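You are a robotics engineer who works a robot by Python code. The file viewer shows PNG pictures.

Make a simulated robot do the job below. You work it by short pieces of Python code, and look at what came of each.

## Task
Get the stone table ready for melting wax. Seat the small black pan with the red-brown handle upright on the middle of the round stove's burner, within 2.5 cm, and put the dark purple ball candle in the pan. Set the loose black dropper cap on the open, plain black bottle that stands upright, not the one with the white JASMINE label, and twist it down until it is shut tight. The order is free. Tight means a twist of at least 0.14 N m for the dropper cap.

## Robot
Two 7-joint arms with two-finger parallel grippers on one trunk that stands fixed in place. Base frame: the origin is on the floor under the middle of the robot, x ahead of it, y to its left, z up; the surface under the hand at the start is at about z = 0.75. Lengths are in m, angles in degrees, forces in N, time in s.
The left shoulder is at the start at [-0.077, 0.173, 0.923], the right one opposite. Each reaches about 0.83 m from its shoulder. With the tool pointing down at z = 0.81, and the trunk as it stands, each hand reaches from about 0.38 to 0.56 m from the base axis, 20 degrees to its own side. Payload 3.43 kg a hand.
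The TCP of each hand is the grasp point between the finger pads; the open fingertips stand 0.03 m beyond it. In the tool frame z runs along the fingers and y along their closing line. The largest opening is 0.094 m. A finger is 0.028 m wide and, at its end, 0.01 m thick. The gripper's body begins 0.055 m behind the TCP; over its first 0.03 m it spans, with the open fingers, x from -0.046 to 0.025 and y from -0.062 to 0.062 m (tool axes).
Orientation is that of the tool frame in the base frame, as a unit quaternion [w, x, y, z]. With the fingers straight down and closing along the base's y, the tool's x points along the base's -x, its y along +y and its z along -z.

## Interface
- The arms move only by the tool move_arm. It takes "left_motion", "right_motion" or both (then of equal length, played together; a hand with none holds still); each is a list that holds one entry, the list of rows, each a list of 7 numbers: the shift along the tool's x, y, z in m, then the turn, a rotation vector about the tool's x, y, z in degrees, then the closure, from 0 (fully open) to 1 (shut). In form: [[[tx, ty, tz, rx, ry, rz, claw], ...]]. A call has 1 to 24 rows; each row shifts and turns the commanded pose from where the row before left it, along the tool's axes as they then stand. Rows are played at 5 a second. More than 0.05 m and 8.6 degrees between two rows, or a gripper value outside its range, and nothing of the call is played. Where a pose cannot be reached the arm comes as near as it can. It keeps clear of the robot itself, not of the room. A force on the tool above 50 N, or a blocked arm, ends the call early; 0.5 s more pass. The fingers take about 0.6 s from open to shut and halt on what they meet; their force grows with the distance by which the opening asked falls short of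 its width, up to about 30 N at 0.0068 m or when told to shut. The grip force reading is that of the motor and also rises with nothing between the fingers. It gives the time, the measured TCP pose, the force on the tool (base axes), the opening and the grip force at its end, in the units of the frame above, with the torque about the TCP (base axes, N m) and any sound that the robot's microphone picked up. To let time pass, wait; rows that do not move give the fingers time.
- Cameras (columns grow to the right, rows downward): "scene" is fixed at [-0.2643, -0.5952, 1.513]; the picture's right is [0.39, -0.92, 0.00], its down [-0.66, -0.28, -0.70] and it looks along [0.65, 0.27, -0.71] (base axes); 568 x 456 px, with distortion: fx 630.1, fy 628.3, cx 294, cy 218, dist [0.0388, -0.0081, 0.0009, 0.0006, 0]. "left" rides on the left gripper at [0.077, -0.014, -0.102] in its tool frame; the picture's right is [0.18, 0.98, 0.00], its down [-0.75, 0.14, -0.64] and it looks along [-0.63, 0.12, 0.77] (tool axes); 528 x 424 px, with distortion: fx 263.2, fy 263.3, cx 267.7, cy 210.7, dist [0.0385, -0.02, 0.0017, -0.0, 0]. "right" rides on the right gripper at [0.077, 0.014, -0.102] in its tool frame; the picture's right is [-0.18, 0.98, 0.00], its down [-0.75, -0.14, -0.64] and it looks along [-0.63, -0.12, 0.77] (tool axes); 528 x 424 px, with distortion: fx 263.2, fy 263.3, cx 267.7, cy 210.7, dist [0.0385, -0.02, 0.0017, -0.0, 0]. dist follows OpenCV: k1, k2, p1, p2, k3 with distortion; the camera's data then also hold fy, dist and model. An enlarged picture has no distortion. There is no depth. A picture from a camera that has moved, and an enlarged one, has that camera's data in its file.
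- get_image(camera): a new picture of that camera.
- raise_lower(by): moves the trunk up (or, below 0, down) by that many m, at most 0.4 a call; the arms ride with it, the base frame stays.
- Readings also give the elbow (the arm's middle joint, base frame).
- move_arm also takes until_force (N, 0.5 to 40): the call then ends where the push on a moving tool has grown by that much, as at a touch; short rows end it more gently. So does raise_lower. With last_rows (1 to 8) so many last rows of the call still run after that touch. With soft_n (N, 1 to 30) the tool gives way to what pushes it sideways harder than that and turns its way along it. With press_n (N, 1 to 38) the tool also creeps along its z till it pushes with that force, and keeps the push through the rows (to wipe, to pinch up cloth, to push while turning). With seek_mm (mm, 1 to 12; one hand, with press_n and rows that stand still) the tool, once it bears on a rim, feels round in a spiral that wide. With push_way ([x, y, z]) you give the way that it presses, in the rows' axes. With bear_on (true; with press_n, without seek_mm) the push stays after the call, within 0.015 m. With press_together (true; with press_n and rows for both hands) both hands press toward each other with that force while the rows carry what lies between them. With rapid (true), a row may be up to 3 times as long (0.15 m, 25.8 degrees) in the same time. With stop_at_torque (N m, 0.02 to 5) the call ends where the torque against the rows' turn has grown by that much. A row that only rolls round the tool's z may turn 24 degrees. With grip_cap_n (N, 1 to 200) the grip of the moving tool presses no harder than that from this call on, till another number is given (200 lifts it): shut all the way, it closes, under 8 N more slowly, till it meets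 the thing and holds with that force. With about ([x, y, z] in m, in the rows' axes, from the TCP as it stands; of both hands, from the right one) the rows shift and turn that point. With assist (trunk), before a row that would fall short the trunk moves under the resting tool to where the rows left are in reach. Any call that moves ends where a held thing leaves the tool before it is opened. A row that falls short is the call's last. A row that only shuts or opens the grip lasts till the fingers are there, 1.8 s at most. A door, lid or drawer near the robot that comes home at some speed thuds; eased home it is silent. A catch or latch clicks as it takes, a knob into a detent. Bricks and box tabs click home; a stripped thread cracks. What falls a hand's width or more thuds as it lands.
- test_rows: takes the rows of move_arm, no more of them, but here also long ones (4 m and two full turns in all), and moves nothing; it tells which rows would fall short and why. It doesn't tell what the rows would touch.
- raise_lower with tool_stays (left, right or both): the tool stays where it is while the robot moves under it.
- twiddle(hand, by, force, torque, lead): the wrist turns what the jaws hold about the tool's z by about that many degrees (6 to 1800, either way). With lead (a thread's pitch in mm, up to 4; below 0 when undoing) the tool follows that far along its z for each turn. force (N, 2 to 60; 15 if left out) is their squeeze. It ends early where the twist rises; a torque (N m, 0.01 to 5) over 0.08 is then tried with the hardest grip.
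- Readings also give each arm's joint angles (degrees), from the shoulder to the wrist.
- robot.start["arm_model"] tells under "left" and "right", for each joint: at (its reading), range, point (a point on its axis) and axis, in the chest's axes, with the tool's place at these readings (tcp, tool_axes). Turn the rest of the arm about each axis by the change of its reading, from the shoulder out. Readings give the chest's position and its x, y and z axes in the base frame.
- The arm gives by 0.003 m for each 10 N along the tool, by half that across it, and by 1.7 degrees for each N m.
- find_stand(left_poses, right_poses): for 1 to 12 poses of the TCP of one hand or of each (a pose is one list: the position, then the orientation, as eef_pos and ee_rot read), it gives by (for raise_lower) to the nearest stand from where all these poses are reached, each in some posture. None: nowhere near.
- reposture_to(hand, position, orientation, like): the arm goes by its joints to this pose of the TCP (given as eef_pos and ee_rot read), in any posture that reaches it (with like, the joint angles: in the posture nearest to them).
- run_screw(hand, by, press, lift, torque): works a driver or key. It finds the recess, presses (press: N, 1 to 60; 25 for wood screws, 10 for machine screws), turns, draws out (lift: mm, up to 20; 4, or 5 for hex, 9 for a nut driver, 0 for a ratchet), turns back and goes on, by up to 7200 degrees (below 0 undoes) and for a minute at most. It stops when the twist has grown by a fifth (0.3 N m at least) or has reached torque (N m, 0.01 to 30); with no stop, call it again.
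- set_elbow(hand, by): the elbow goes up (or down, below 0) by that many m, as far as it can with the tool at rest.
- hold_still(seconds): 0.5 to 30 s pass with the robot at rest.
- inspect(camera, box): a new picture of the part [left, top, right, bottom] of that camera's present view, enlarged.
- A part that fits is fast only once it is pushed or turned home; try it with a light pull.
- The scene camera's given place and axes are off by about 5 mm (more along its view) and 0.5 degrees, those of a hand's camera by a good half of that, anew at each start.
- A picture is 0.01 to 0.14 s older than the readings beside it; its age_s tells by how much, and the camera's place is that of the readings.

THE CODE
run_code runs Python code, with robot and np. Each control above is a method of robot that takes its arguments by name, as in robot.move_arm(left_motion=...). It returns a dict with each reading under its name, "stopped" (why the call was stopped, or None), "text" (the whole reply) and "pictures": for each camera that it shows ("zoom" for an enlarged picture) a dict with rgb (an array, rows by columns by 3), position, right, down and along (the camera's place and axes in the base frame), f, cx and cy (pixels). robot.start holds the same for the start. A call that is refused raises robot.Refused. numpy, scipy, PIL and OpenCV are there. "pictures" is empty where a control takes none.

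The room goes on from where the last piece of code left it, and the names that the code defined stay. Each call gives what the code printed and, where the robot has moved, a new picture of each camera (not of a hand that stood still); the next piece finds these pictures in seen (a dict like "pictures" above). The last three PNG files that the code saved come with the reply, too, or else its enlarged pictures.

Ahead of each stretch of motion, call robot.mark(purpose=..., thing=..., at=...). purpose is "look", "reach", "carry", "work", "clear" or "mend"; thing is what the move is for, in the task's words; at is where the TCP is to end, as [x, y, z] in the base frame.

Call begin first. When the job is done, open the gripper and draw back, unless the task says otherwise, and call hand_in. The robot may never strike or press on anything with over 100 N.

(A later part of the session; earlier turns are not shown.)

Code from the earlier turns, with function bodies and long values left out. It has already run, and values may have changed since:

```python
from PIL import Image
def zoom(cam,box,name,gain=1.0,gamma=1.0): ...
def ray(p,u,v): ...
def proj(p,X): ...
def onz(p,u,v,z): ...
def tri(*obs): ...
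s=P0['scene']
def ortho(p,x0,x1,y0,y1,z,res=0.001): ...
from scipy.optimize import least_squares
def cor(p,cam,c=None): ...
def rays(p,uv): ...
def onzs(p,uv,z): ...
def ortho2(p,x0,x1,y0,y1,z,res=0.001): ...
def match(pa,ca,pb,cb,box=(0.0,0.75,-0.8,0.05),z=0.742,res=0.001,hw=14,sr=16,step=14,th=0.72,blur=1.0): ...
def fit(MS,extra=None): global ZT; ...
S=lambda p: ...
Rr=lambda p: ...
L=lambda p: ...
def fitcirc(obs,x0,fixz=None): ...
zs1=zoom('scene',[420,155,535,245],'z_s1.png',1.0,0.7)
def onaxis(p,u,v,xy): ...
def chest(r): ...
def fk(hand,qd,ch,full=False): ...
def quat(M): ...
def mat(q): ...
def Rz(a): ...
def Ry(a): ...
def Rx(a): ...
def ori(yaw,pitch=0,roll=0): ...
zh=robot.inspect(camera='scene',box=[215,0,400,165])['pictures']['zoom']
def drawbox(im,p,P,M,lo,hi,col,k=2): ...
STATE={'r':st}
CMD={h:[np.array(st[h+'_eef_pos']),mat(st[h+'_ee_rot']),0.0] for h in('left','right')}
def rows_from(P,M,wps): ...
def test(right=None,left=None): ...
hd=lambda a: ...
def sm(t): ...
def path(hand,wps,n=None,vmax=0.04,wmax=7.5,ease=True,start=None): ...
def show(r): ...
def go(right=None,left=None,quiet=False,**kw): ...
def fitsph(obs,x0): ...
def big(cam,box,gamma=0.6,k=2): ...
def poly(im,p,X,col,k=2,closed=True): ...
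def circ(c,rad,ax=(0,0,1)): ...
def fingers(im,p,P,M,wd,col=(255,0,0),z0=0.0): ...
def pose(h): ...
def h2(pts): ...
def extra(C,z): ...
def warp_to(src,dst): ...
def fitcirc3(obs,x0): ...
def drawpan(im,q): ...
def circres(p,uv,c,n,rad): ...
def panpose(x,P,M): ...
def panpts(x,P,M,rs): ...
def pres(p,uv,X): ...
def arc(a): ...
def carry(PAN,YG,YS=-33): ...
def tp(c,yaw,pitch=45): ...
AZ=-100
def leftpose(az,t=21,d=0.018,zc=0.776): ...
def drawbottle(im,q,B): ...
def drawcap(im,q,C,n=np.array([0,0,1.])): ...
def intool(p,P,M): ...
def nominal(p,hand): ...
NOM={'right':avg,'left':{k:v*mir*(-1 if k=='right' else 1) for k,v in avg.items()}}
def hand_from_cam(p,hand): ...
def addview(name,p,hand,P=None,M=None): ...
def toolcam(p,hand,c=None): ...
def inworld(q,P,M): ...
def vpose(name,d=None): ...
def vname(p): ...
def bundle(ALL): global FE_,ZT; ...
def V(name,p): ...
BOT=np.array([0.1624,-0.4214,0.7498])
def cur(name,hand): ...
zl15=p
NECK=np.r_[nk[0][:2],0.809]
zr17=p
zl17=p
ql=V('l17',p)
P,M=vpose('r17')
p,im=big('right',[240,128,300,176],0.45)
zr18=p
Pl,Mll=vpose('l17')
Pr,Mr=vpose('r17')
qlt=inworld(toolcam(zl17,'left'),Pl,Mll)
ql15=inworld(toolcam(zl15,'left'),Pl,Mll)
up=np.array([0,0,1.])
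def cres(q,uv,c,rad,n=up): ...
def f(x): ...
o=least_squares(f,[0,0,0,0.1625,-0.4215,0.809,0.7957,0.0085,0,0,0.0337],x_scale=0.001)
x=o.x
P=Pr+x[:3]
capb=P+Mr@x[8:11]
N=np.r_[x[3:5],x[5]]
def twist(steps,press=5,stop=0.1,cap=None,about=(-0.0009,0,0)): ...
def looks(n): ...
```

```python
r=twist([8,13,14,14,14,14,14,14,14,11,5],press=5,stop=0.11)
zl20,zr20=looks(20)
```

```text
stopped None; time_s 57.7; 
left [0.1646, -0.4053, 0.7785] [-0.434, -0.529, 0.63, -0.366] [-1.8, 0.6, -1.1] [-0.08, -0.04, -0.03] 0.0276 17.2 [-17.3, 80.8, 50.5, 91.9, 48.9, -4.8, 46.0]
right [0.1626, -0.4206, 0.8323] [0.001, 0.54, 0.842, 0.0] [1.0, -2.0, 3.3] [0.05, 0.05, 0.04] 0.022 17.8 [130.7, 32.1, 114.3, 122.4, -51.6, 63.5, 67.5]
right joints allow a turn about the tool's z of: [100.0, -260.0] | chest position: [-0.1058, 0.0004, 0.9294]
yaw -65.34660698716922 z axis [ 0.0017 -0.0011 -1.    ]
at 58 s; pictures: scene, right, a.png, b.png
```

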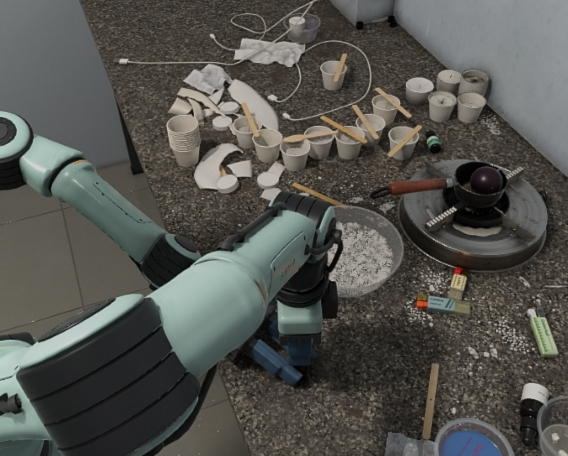

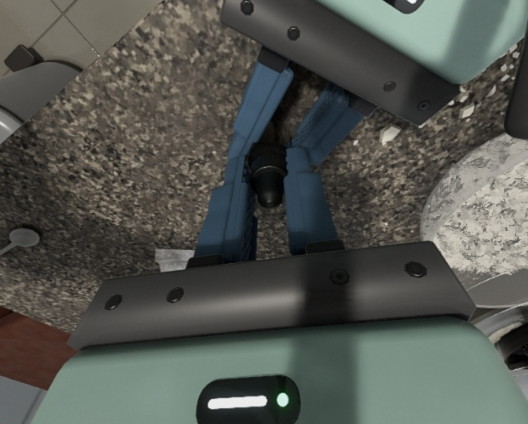

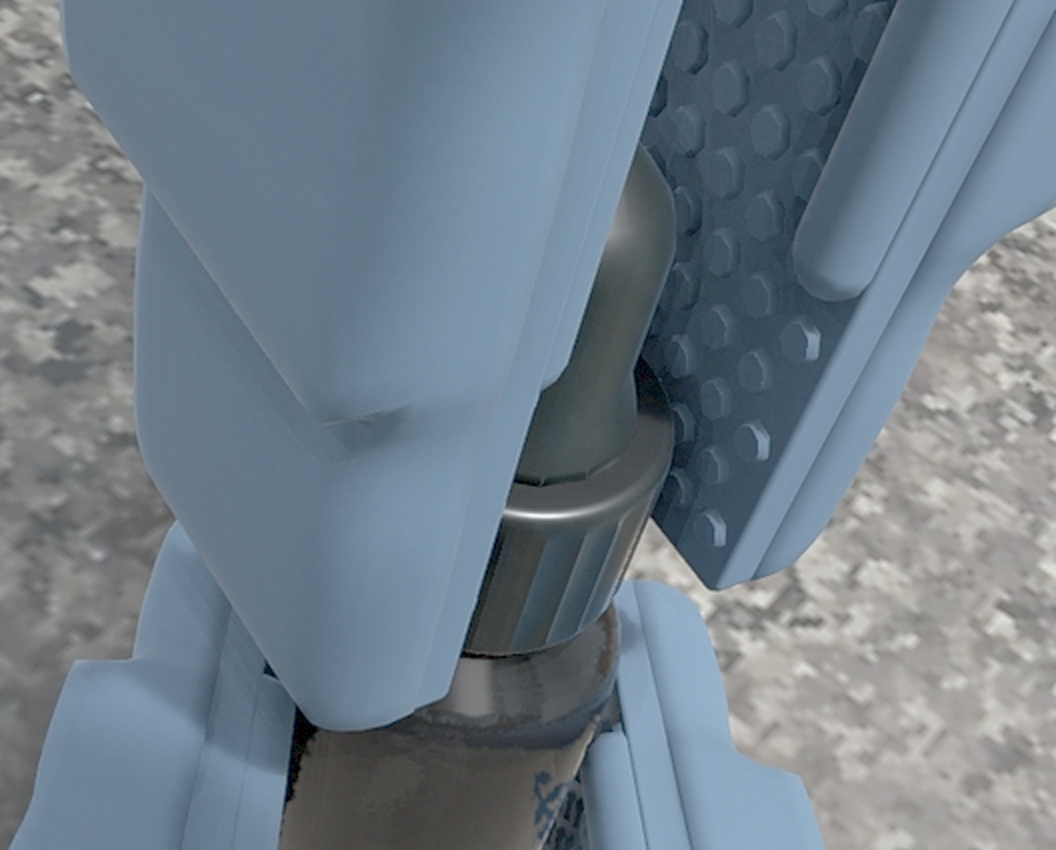

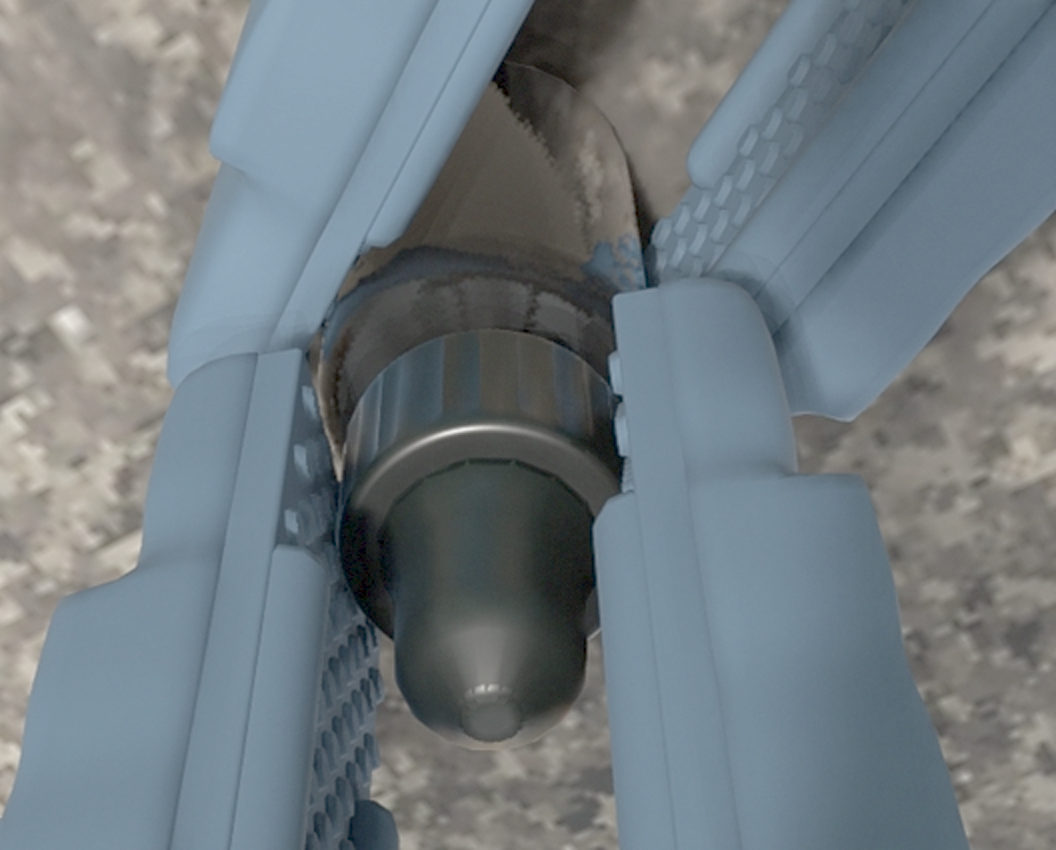

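```python
def housing(hand,P,M,half=(0.0125,0.0125),back=(-0.020,0.003)):
    N=NOM[hand]; Cm=M@np.stack([N['right'],N['down'],N['along']],1); return P+M@N['position'],Cm,(-half[0],-half[1],back[0]),(half[0],half[1],back[1])
im=np.array(Image.open('hand_raw.png')); drawbox(im,S(zh),*housing('right',*vpose('r0')),(0,255,0)); Image.fromarray(im[200:600,150:650]).resize((1000,800)).save('c.png')
p,im=big('right',[330,0,528,170],0.5); q=V('r20',p); drawbox(im,q,*housing('left',*vpose('l20')),(0,255,0)); Image.fromarray(im).save('a.png')
def corners(o,Cm,lo,hi): return np.array([[x,y,z] for x in np.linspace(lo[0],hi[0],9) for y in np.linspace(lo[1],hi[1],9) for z in np.linspace(lo[2],hi[2],9)])@Cm.T+o
A=corners(*housing('left',*vpose('l20'))); P,M=vpose('r20')
from scipy.spatial.distance import cdist
print('left top',A[:,2].max())
for a in range(0,100,10):
    B=corners(*housing('right',P-[0,0,0.001],Rz(-a)@M)); print(a,B[:,2].min(),cdist(A,B).min())
print(robot.test_rows(right_motion=[[[0,0,0,0,0,5,1.0]]*19])['text'])
```

```text
left top 0.9127172418230364
0 0.9228003231796109 0.031210674860875774
10 0.9228003231796109 0.018451783149873287
20 0.9228003231796109 0.011083882146394688
30 0.9228003231796109 0.010777323818674564
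40 0.9228003231796109 0.011572225559776097
50 0.9228003231796109 0.01343214511981486
60 0.9228003231796109 0.018616888009818925
70 0.9228003231796109 0.03060295952628403
80 0.9228003231796109 0.044452977980569824
90 0.9228003231796109 0.0578372224085256
every row is in reach
at 58 s; pictures: scene, c.png, a.png
```

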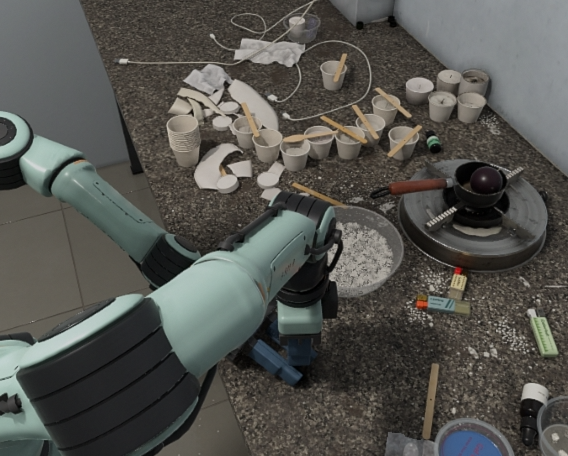

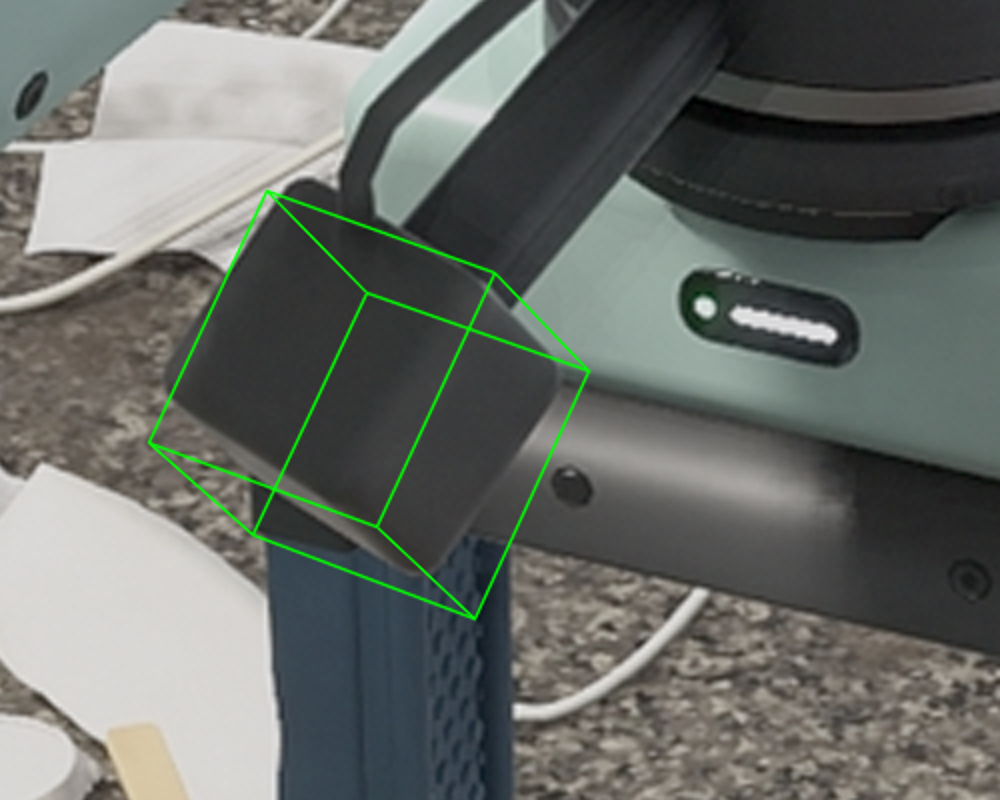

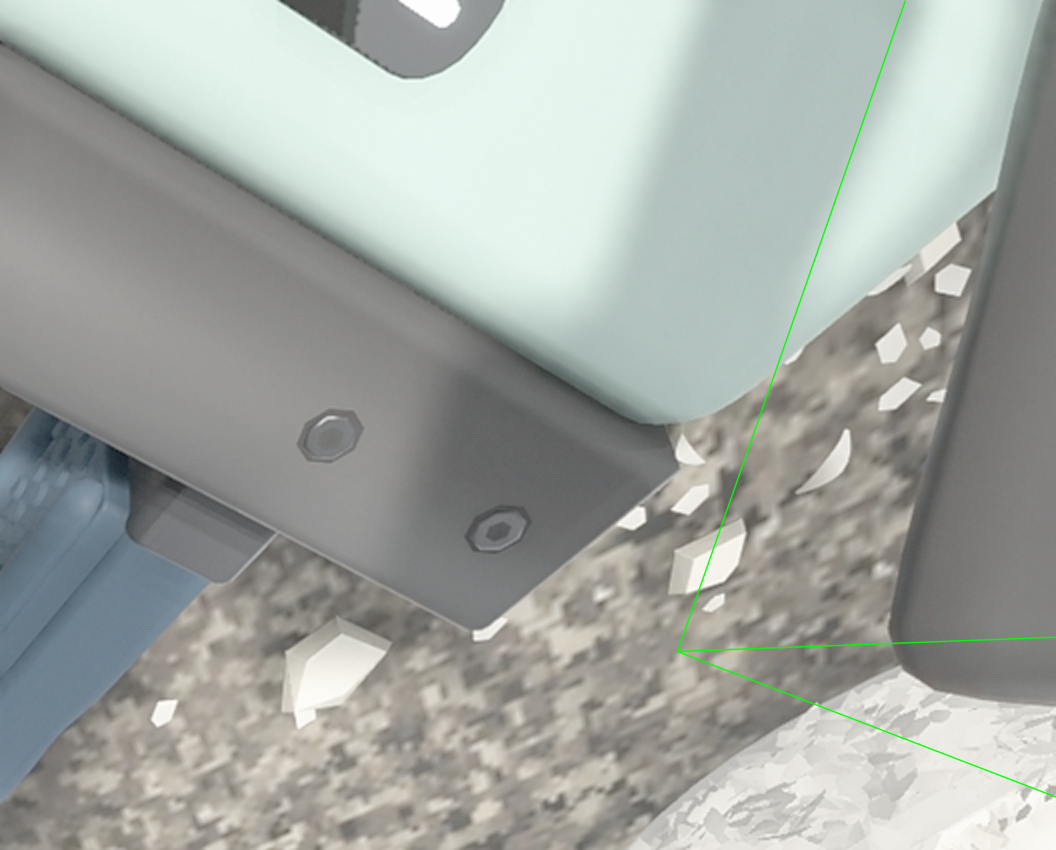

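```python
r=twist([6,9,9,9,9,9,9,9,9,8,5],press=5,stop=0.11)
zl21,zr21=looks(21)
```

```text
stopped stopped in row 9 (right hand): the torque grew by the amount asked; the commanded pose is now the measured one; time_s 59.8; 
left [0.1649, -0.4058, 0.7786] [-0.433, -0.532, 0.629, -0.366] [-0.4, -0.6, 0.2] [0.04, -0.02, 0.18] 0.0272 17.5 [-17.3, 80.9, 50.7, 92.0, 48.9, -5.1, 46.1]
right [0.1622, -0.4201, 0.832] [-0.001, 0.873, 0.488, -0.001] [-0.2, -1.0, 0.5] [0.02, -0.03, -0.18] 0.022 17.8 [129.0, 33.6, 113.9, 122.3, -53.0, 65.0, 125.0]
right joints allow a turn about the tool's z of: [40.0, -310.0] | chest position: [-0.1058, 0.0001, 0.9294] | stopped in row 9 (right hand): the torque grew by the amount asked; the commanded pose is now the measured one
yaw -121.59025932247599 z axis [-0.0027  0.0008 -1.    ]
at 60 s; pictures: scene, right, a.png, b.png
```

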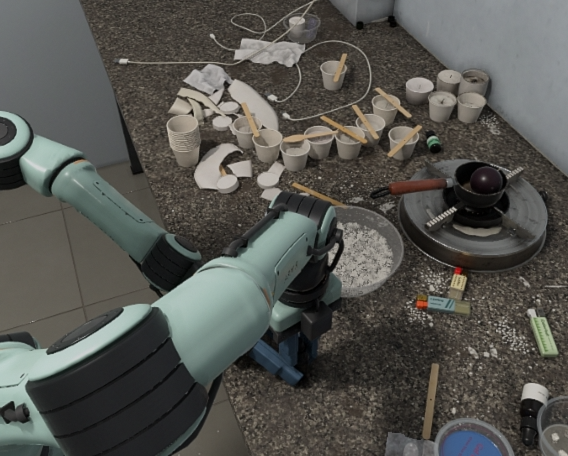

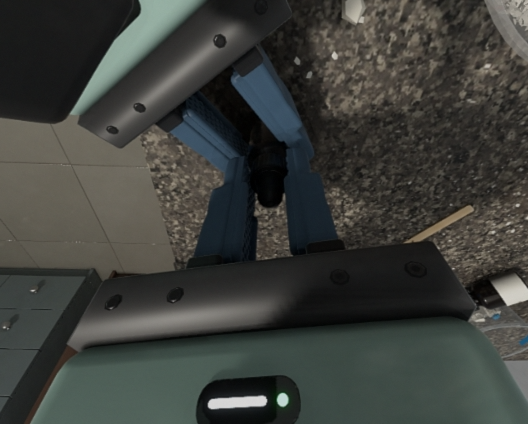

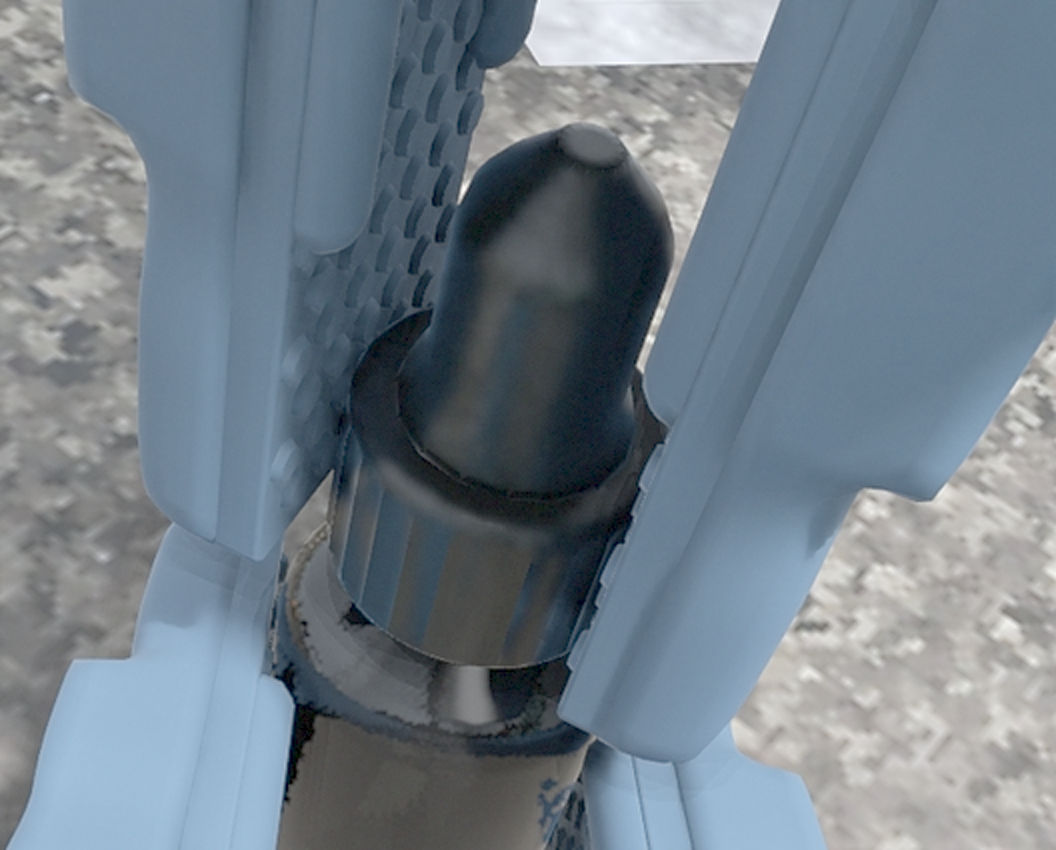

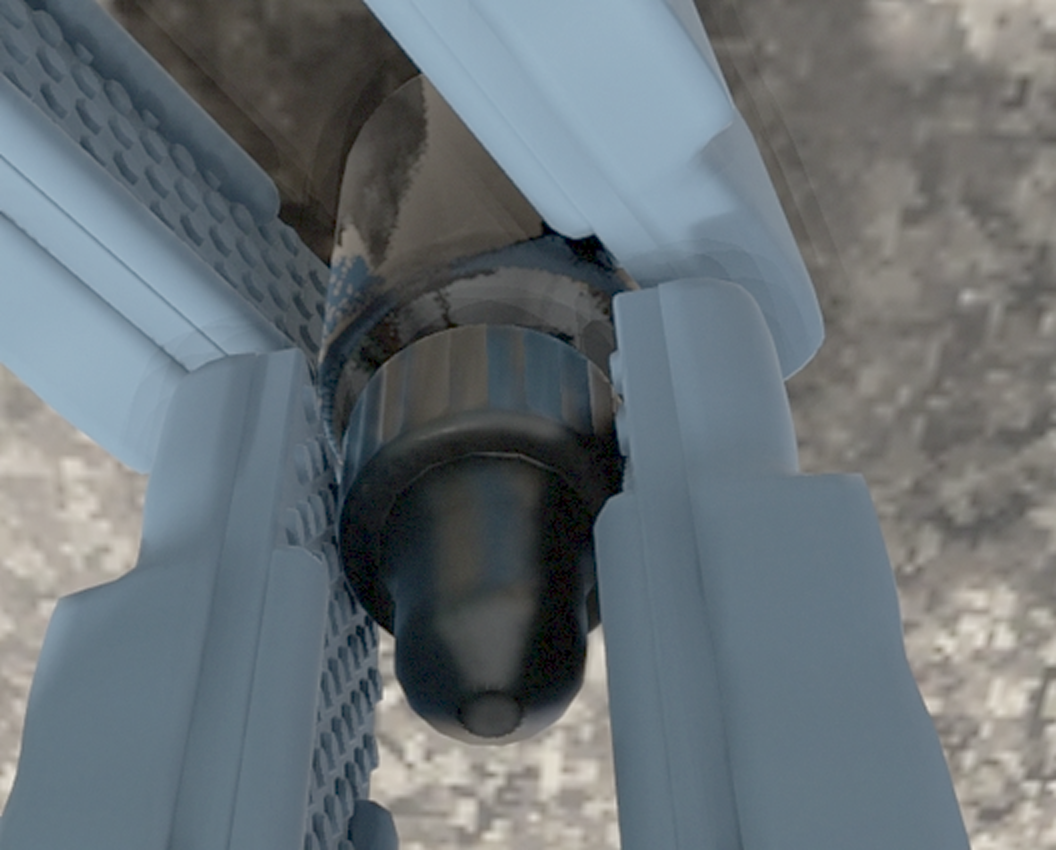

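```python
still=[0,0,0,0,0,0,1.0]
tot=0
for k in range(8):
    a=2.0
    kw=dict(right_motion=[[[0,0,0,0,0,a,1.0],still,still,still]])
    if k==0: kw.update(left_motion=[[still]*4],grip_cap_n=200)
    r=robot.move_arm(**kw); STATE['r']=r; tot+=a
    P,M=pose('right'); tz=(r['right_torque'][2]-r['left_torque'][2])/2
    print(tot,'yaw %.1f'%np.degrees(np.arctan2(-M[1,0],-M[0,0])),P,r['right_torque'],r['left_torque'],r['right_ft_force'],r['left_ft_force'],r['right_grasp_force'],r['left_grasp_force'],r['stopped'],[l for l in r['text'].split('\n') if 'sound' in l or 'heard' in l or 'crack' in l])
    if r['stopped'] or r['right_torque'][2]>=0.2 or tz>=0.19: break
zl22,zr22=looks(22)
```

```text
2.0 yaw -122.5 [ 0.1623 -0.4198  0.832 ] [0.01, -0.02, 0.12] [0.02, 0.0, -0.12] [0.9, 0.6, 0.8] [0.1, -0.2, -0.2] 28.5 29.0 None []
4.0 yaw -124.5 [ 0.1621 -0.4196  0.832 ] [-0.01, 0.0, 0.24] [0.03, 0.0, -0.26] [-1.3, -0.3, 0.4] [0.6, 0.4, 0.4] 28.9 28.6 None []
at 62 s; pictures: scene, a.png, b.png
```

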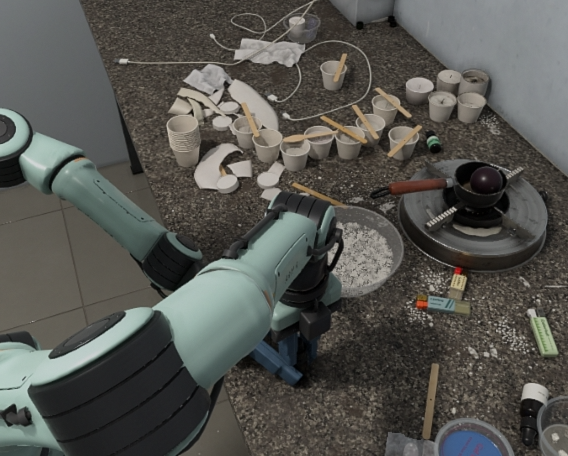

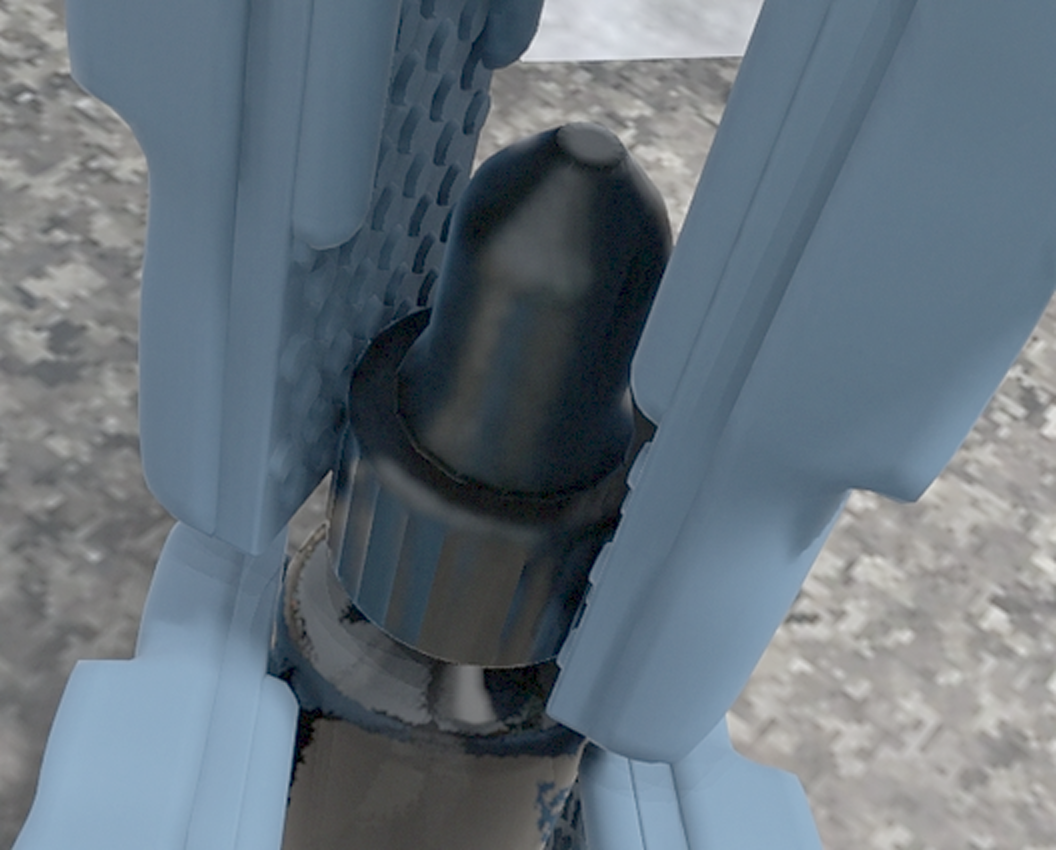

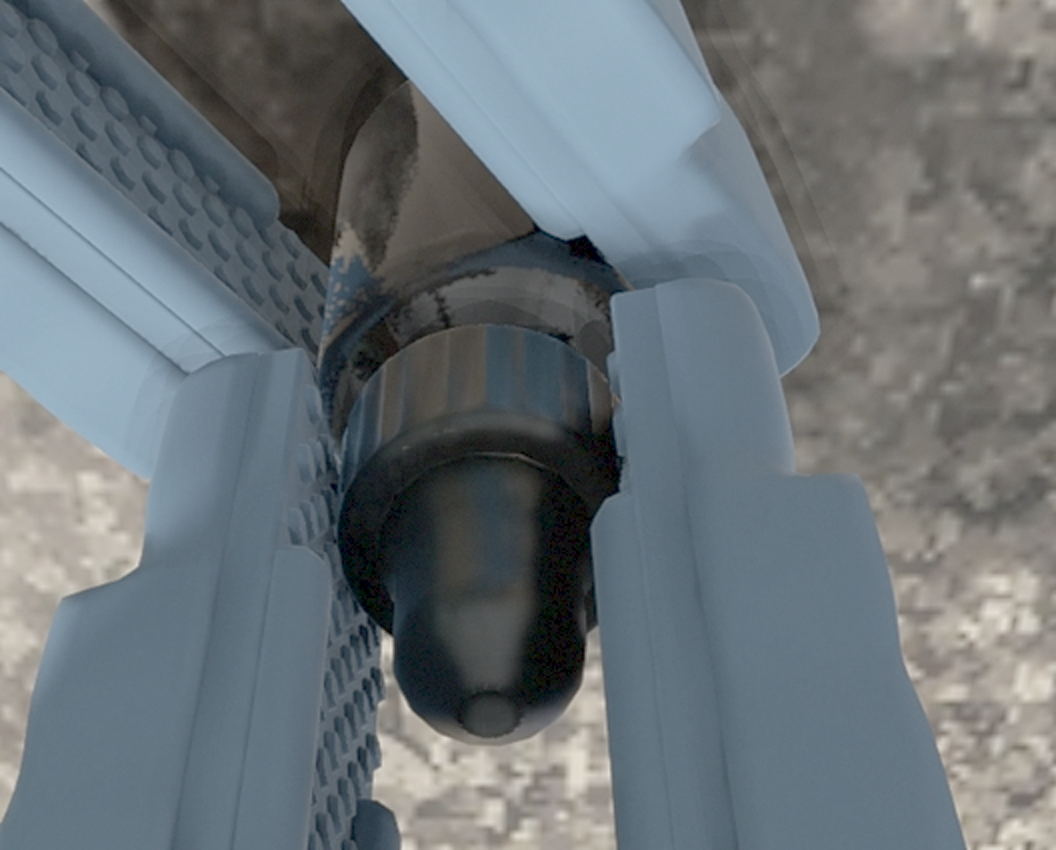

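```python
P,M=pose('right'); CMD['right']=[P,M,1.0]
Pl,Mlc,_=CMD['left']
endR=P+[0.015,-0.04,0.125]; endL=Pl-0.10*hd(AZ)+[0,0,0.065]
rw=[(P,M,0.8),(P,M,0.62),(P,M,0.6)]+path('right',[(P+[0,0,0.05],M,0.55),(endR,Rz(15)@M,0.2)],n=8,start=(P,M,0.6))
lw=[(Pl,Mlc,1.0)]*3+[(Pl,Mlc,0.62),(Pl,Mlc,0.5)]+path('left',[(Pl-0.045*hd(AZ)+[0,0,0.012],Mlc,0.45),(endL,Mlc,0.2)],n=6,start=(Pl,Mlc,0.5))
print(test(right=rw,left=lw))
robot.mark(purpose='clear',thing='capped black bottle',at=[float(v) for v in endR])
r=go(right=rw,left=lw)
cur('l23','left'); cur('r23','right')
p,im=big('left',[190,30,350,200],0.5); q=V('l23',p); poly(im,q,circ(BOT,0.014),(0,255,0)); poly(im,q,circ(np.r_[BOT[:2],0.7985],0.0111),(255,255,0)); Image.fromarray(im).save('a.png')
p,im=big('scene',[365,140,560,280],0.6); q=S(p); zsf=p; Image.fromarray(im).save('b.png')
```

```text
every row is in reach
right err mm [ 1.3 -1.5 -1. ] deg [-0.0728 -0.0684 -0.2352]
left err mm [ 0.5171 -0.3299 -0.6506] deg [-0.1874 -0.0324  0.1899]
stopped None; time_s 65.2; 
left [0.1827, -0.3065, 0.8428] [-0.434, -0.53, 0.63, -0.366] [0.3, 0.2, -0.6] [0.0, 0.01, 0.02] 0.0804 0.1 [-5.3, 62.6, 53.1, 110.3, 52.7, -1.7, 49.1]
right [0.1784, -0.4611, 0.956] [0.0, 0.818, 0.576, -0.001] [-0.6, -0.8, 0.3] [-0.01, 0.0, 0.01] 0.081 0.2 [116.5, 44.4, 128.3, 100.6, -56.6, 99.0, 112.5]
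left joints allow a turn about the tool's z of: [360.0, -170.0] | right joints allow a turn about the tool's z of: [60.0, -290.0] | chest position: [-0.1052, -0.0007, 0.9296]
at 65 s; pictures: scene, right, left, a.png, b.png
```

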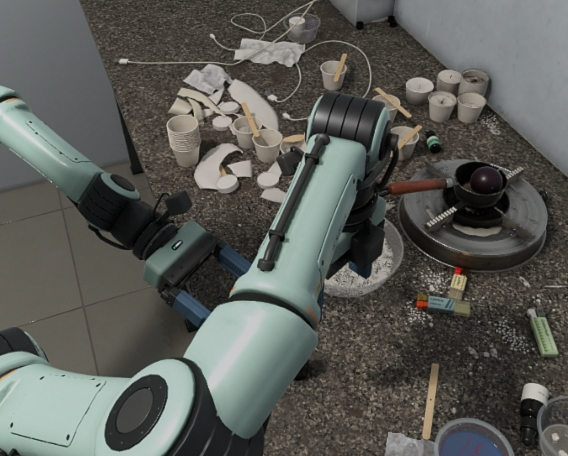

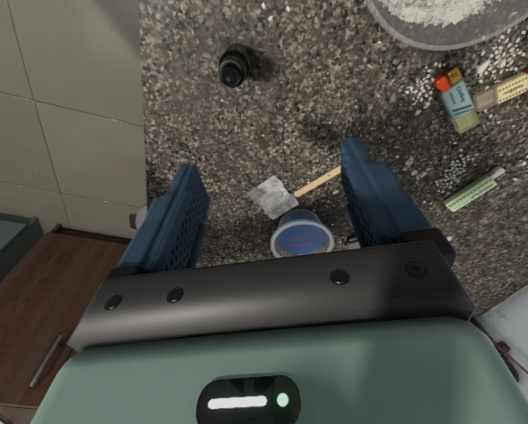

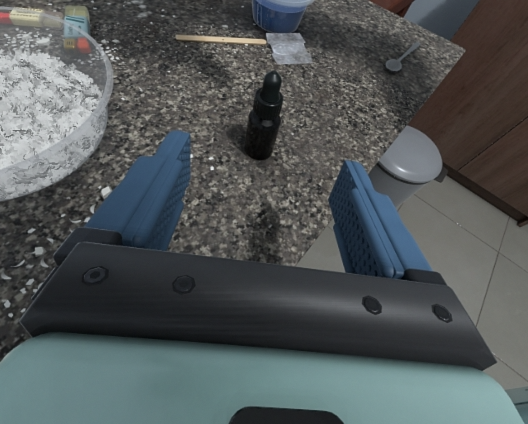

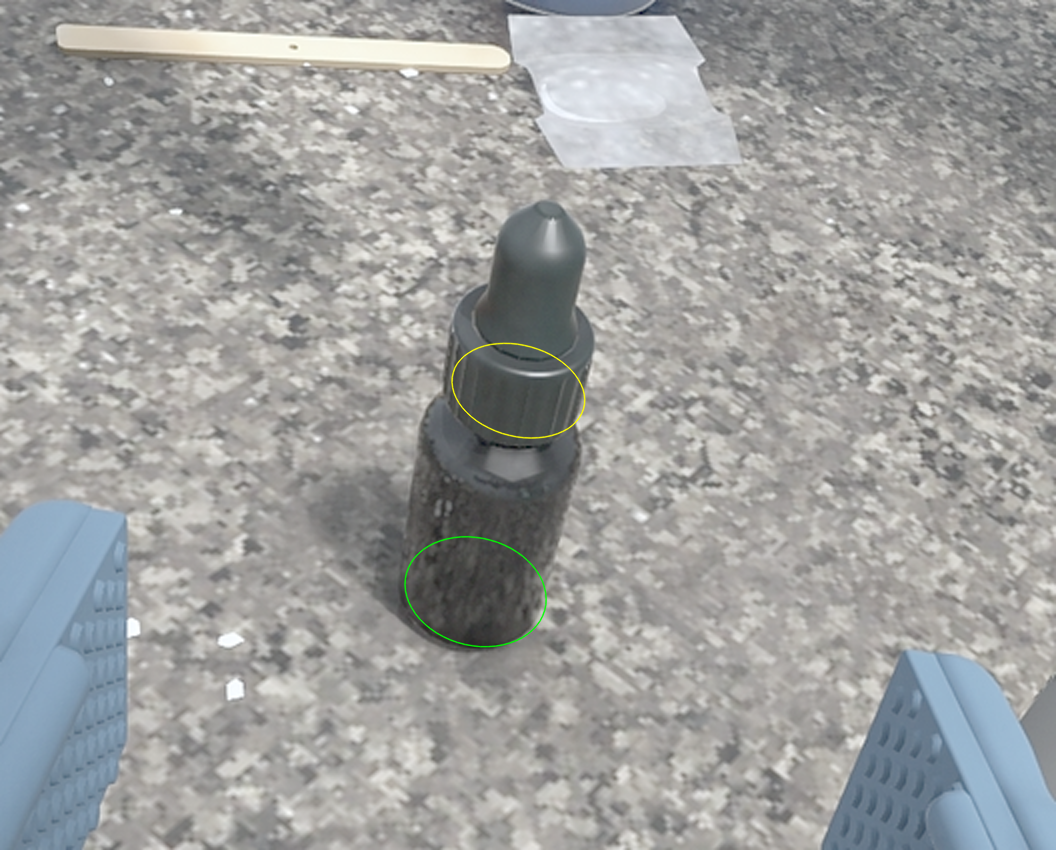

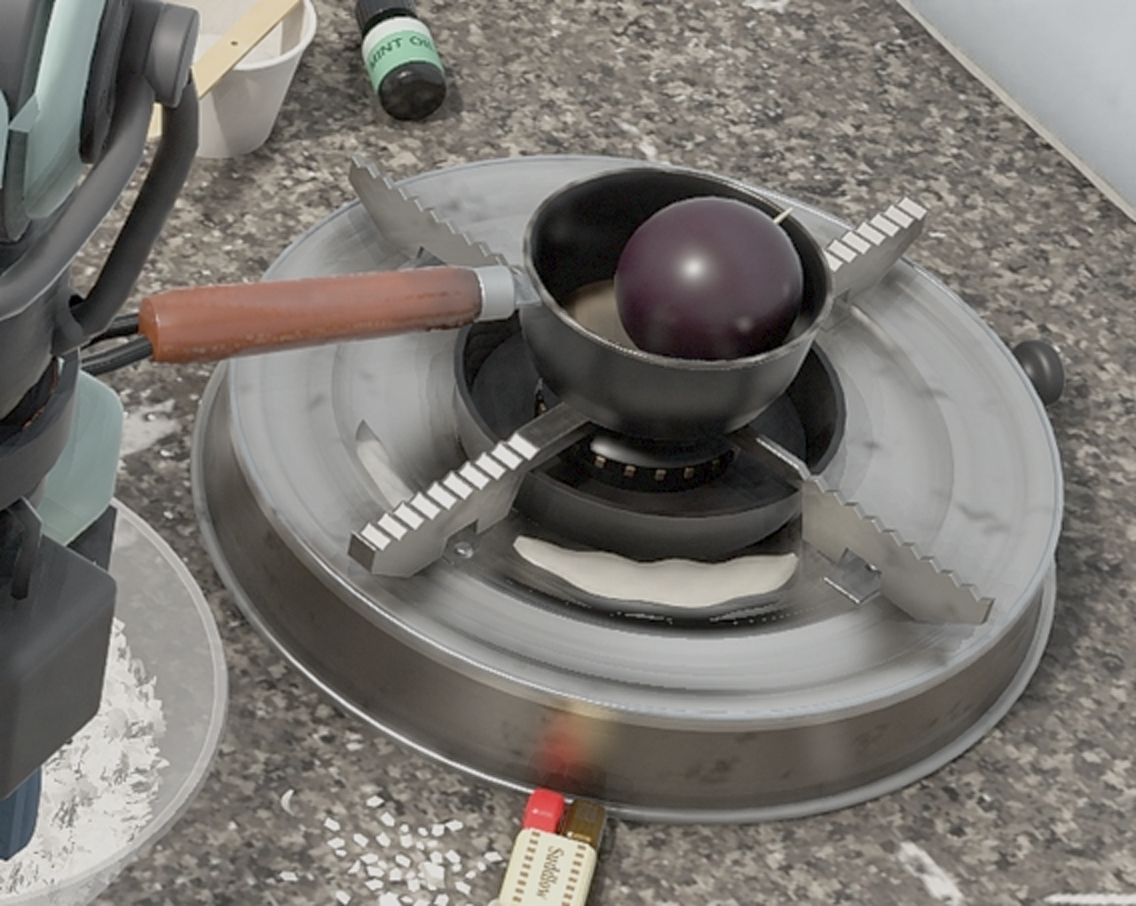

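```python
zt=0.805
c=np.mean([onz(S(zs1),*b,zt) for b in[(241,225),(236,169),(327,234),(320,175)]],0)
pr=fitcirc([(S(zsf),h2([(522,245),(833,290),(650,166),(710,371),(560,190),(780,200),(570,325),(800,345)]))],[0.557,-0.578,0.84,0.0417],zt+0.0365)
print(c,pr,'offset mm',np.linalg.norm(c[:2]-pr[0][:2])*1000)
now=robot.get_image(camera='scene')['pictures']['scene']['rgb']
Image.fromarray(np.hstack([s['rgb'],now])).save('cmp.png')
```

```text
[ 0.5546 -0.5783  0.805 ] (array([ 0.5551, -0.5775,  0.84  ,  0.0422]), np.float64(0.00150379551643115)) offset mm 0.9643755975287444
at 65 s; pictures: cmp.png
```

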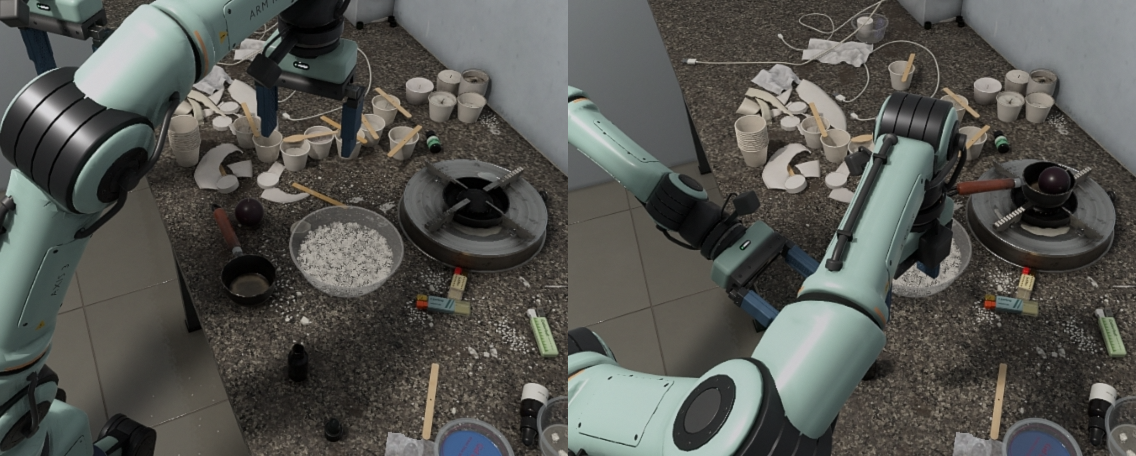

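Request:
hand_in()

```text
Handed in.
```

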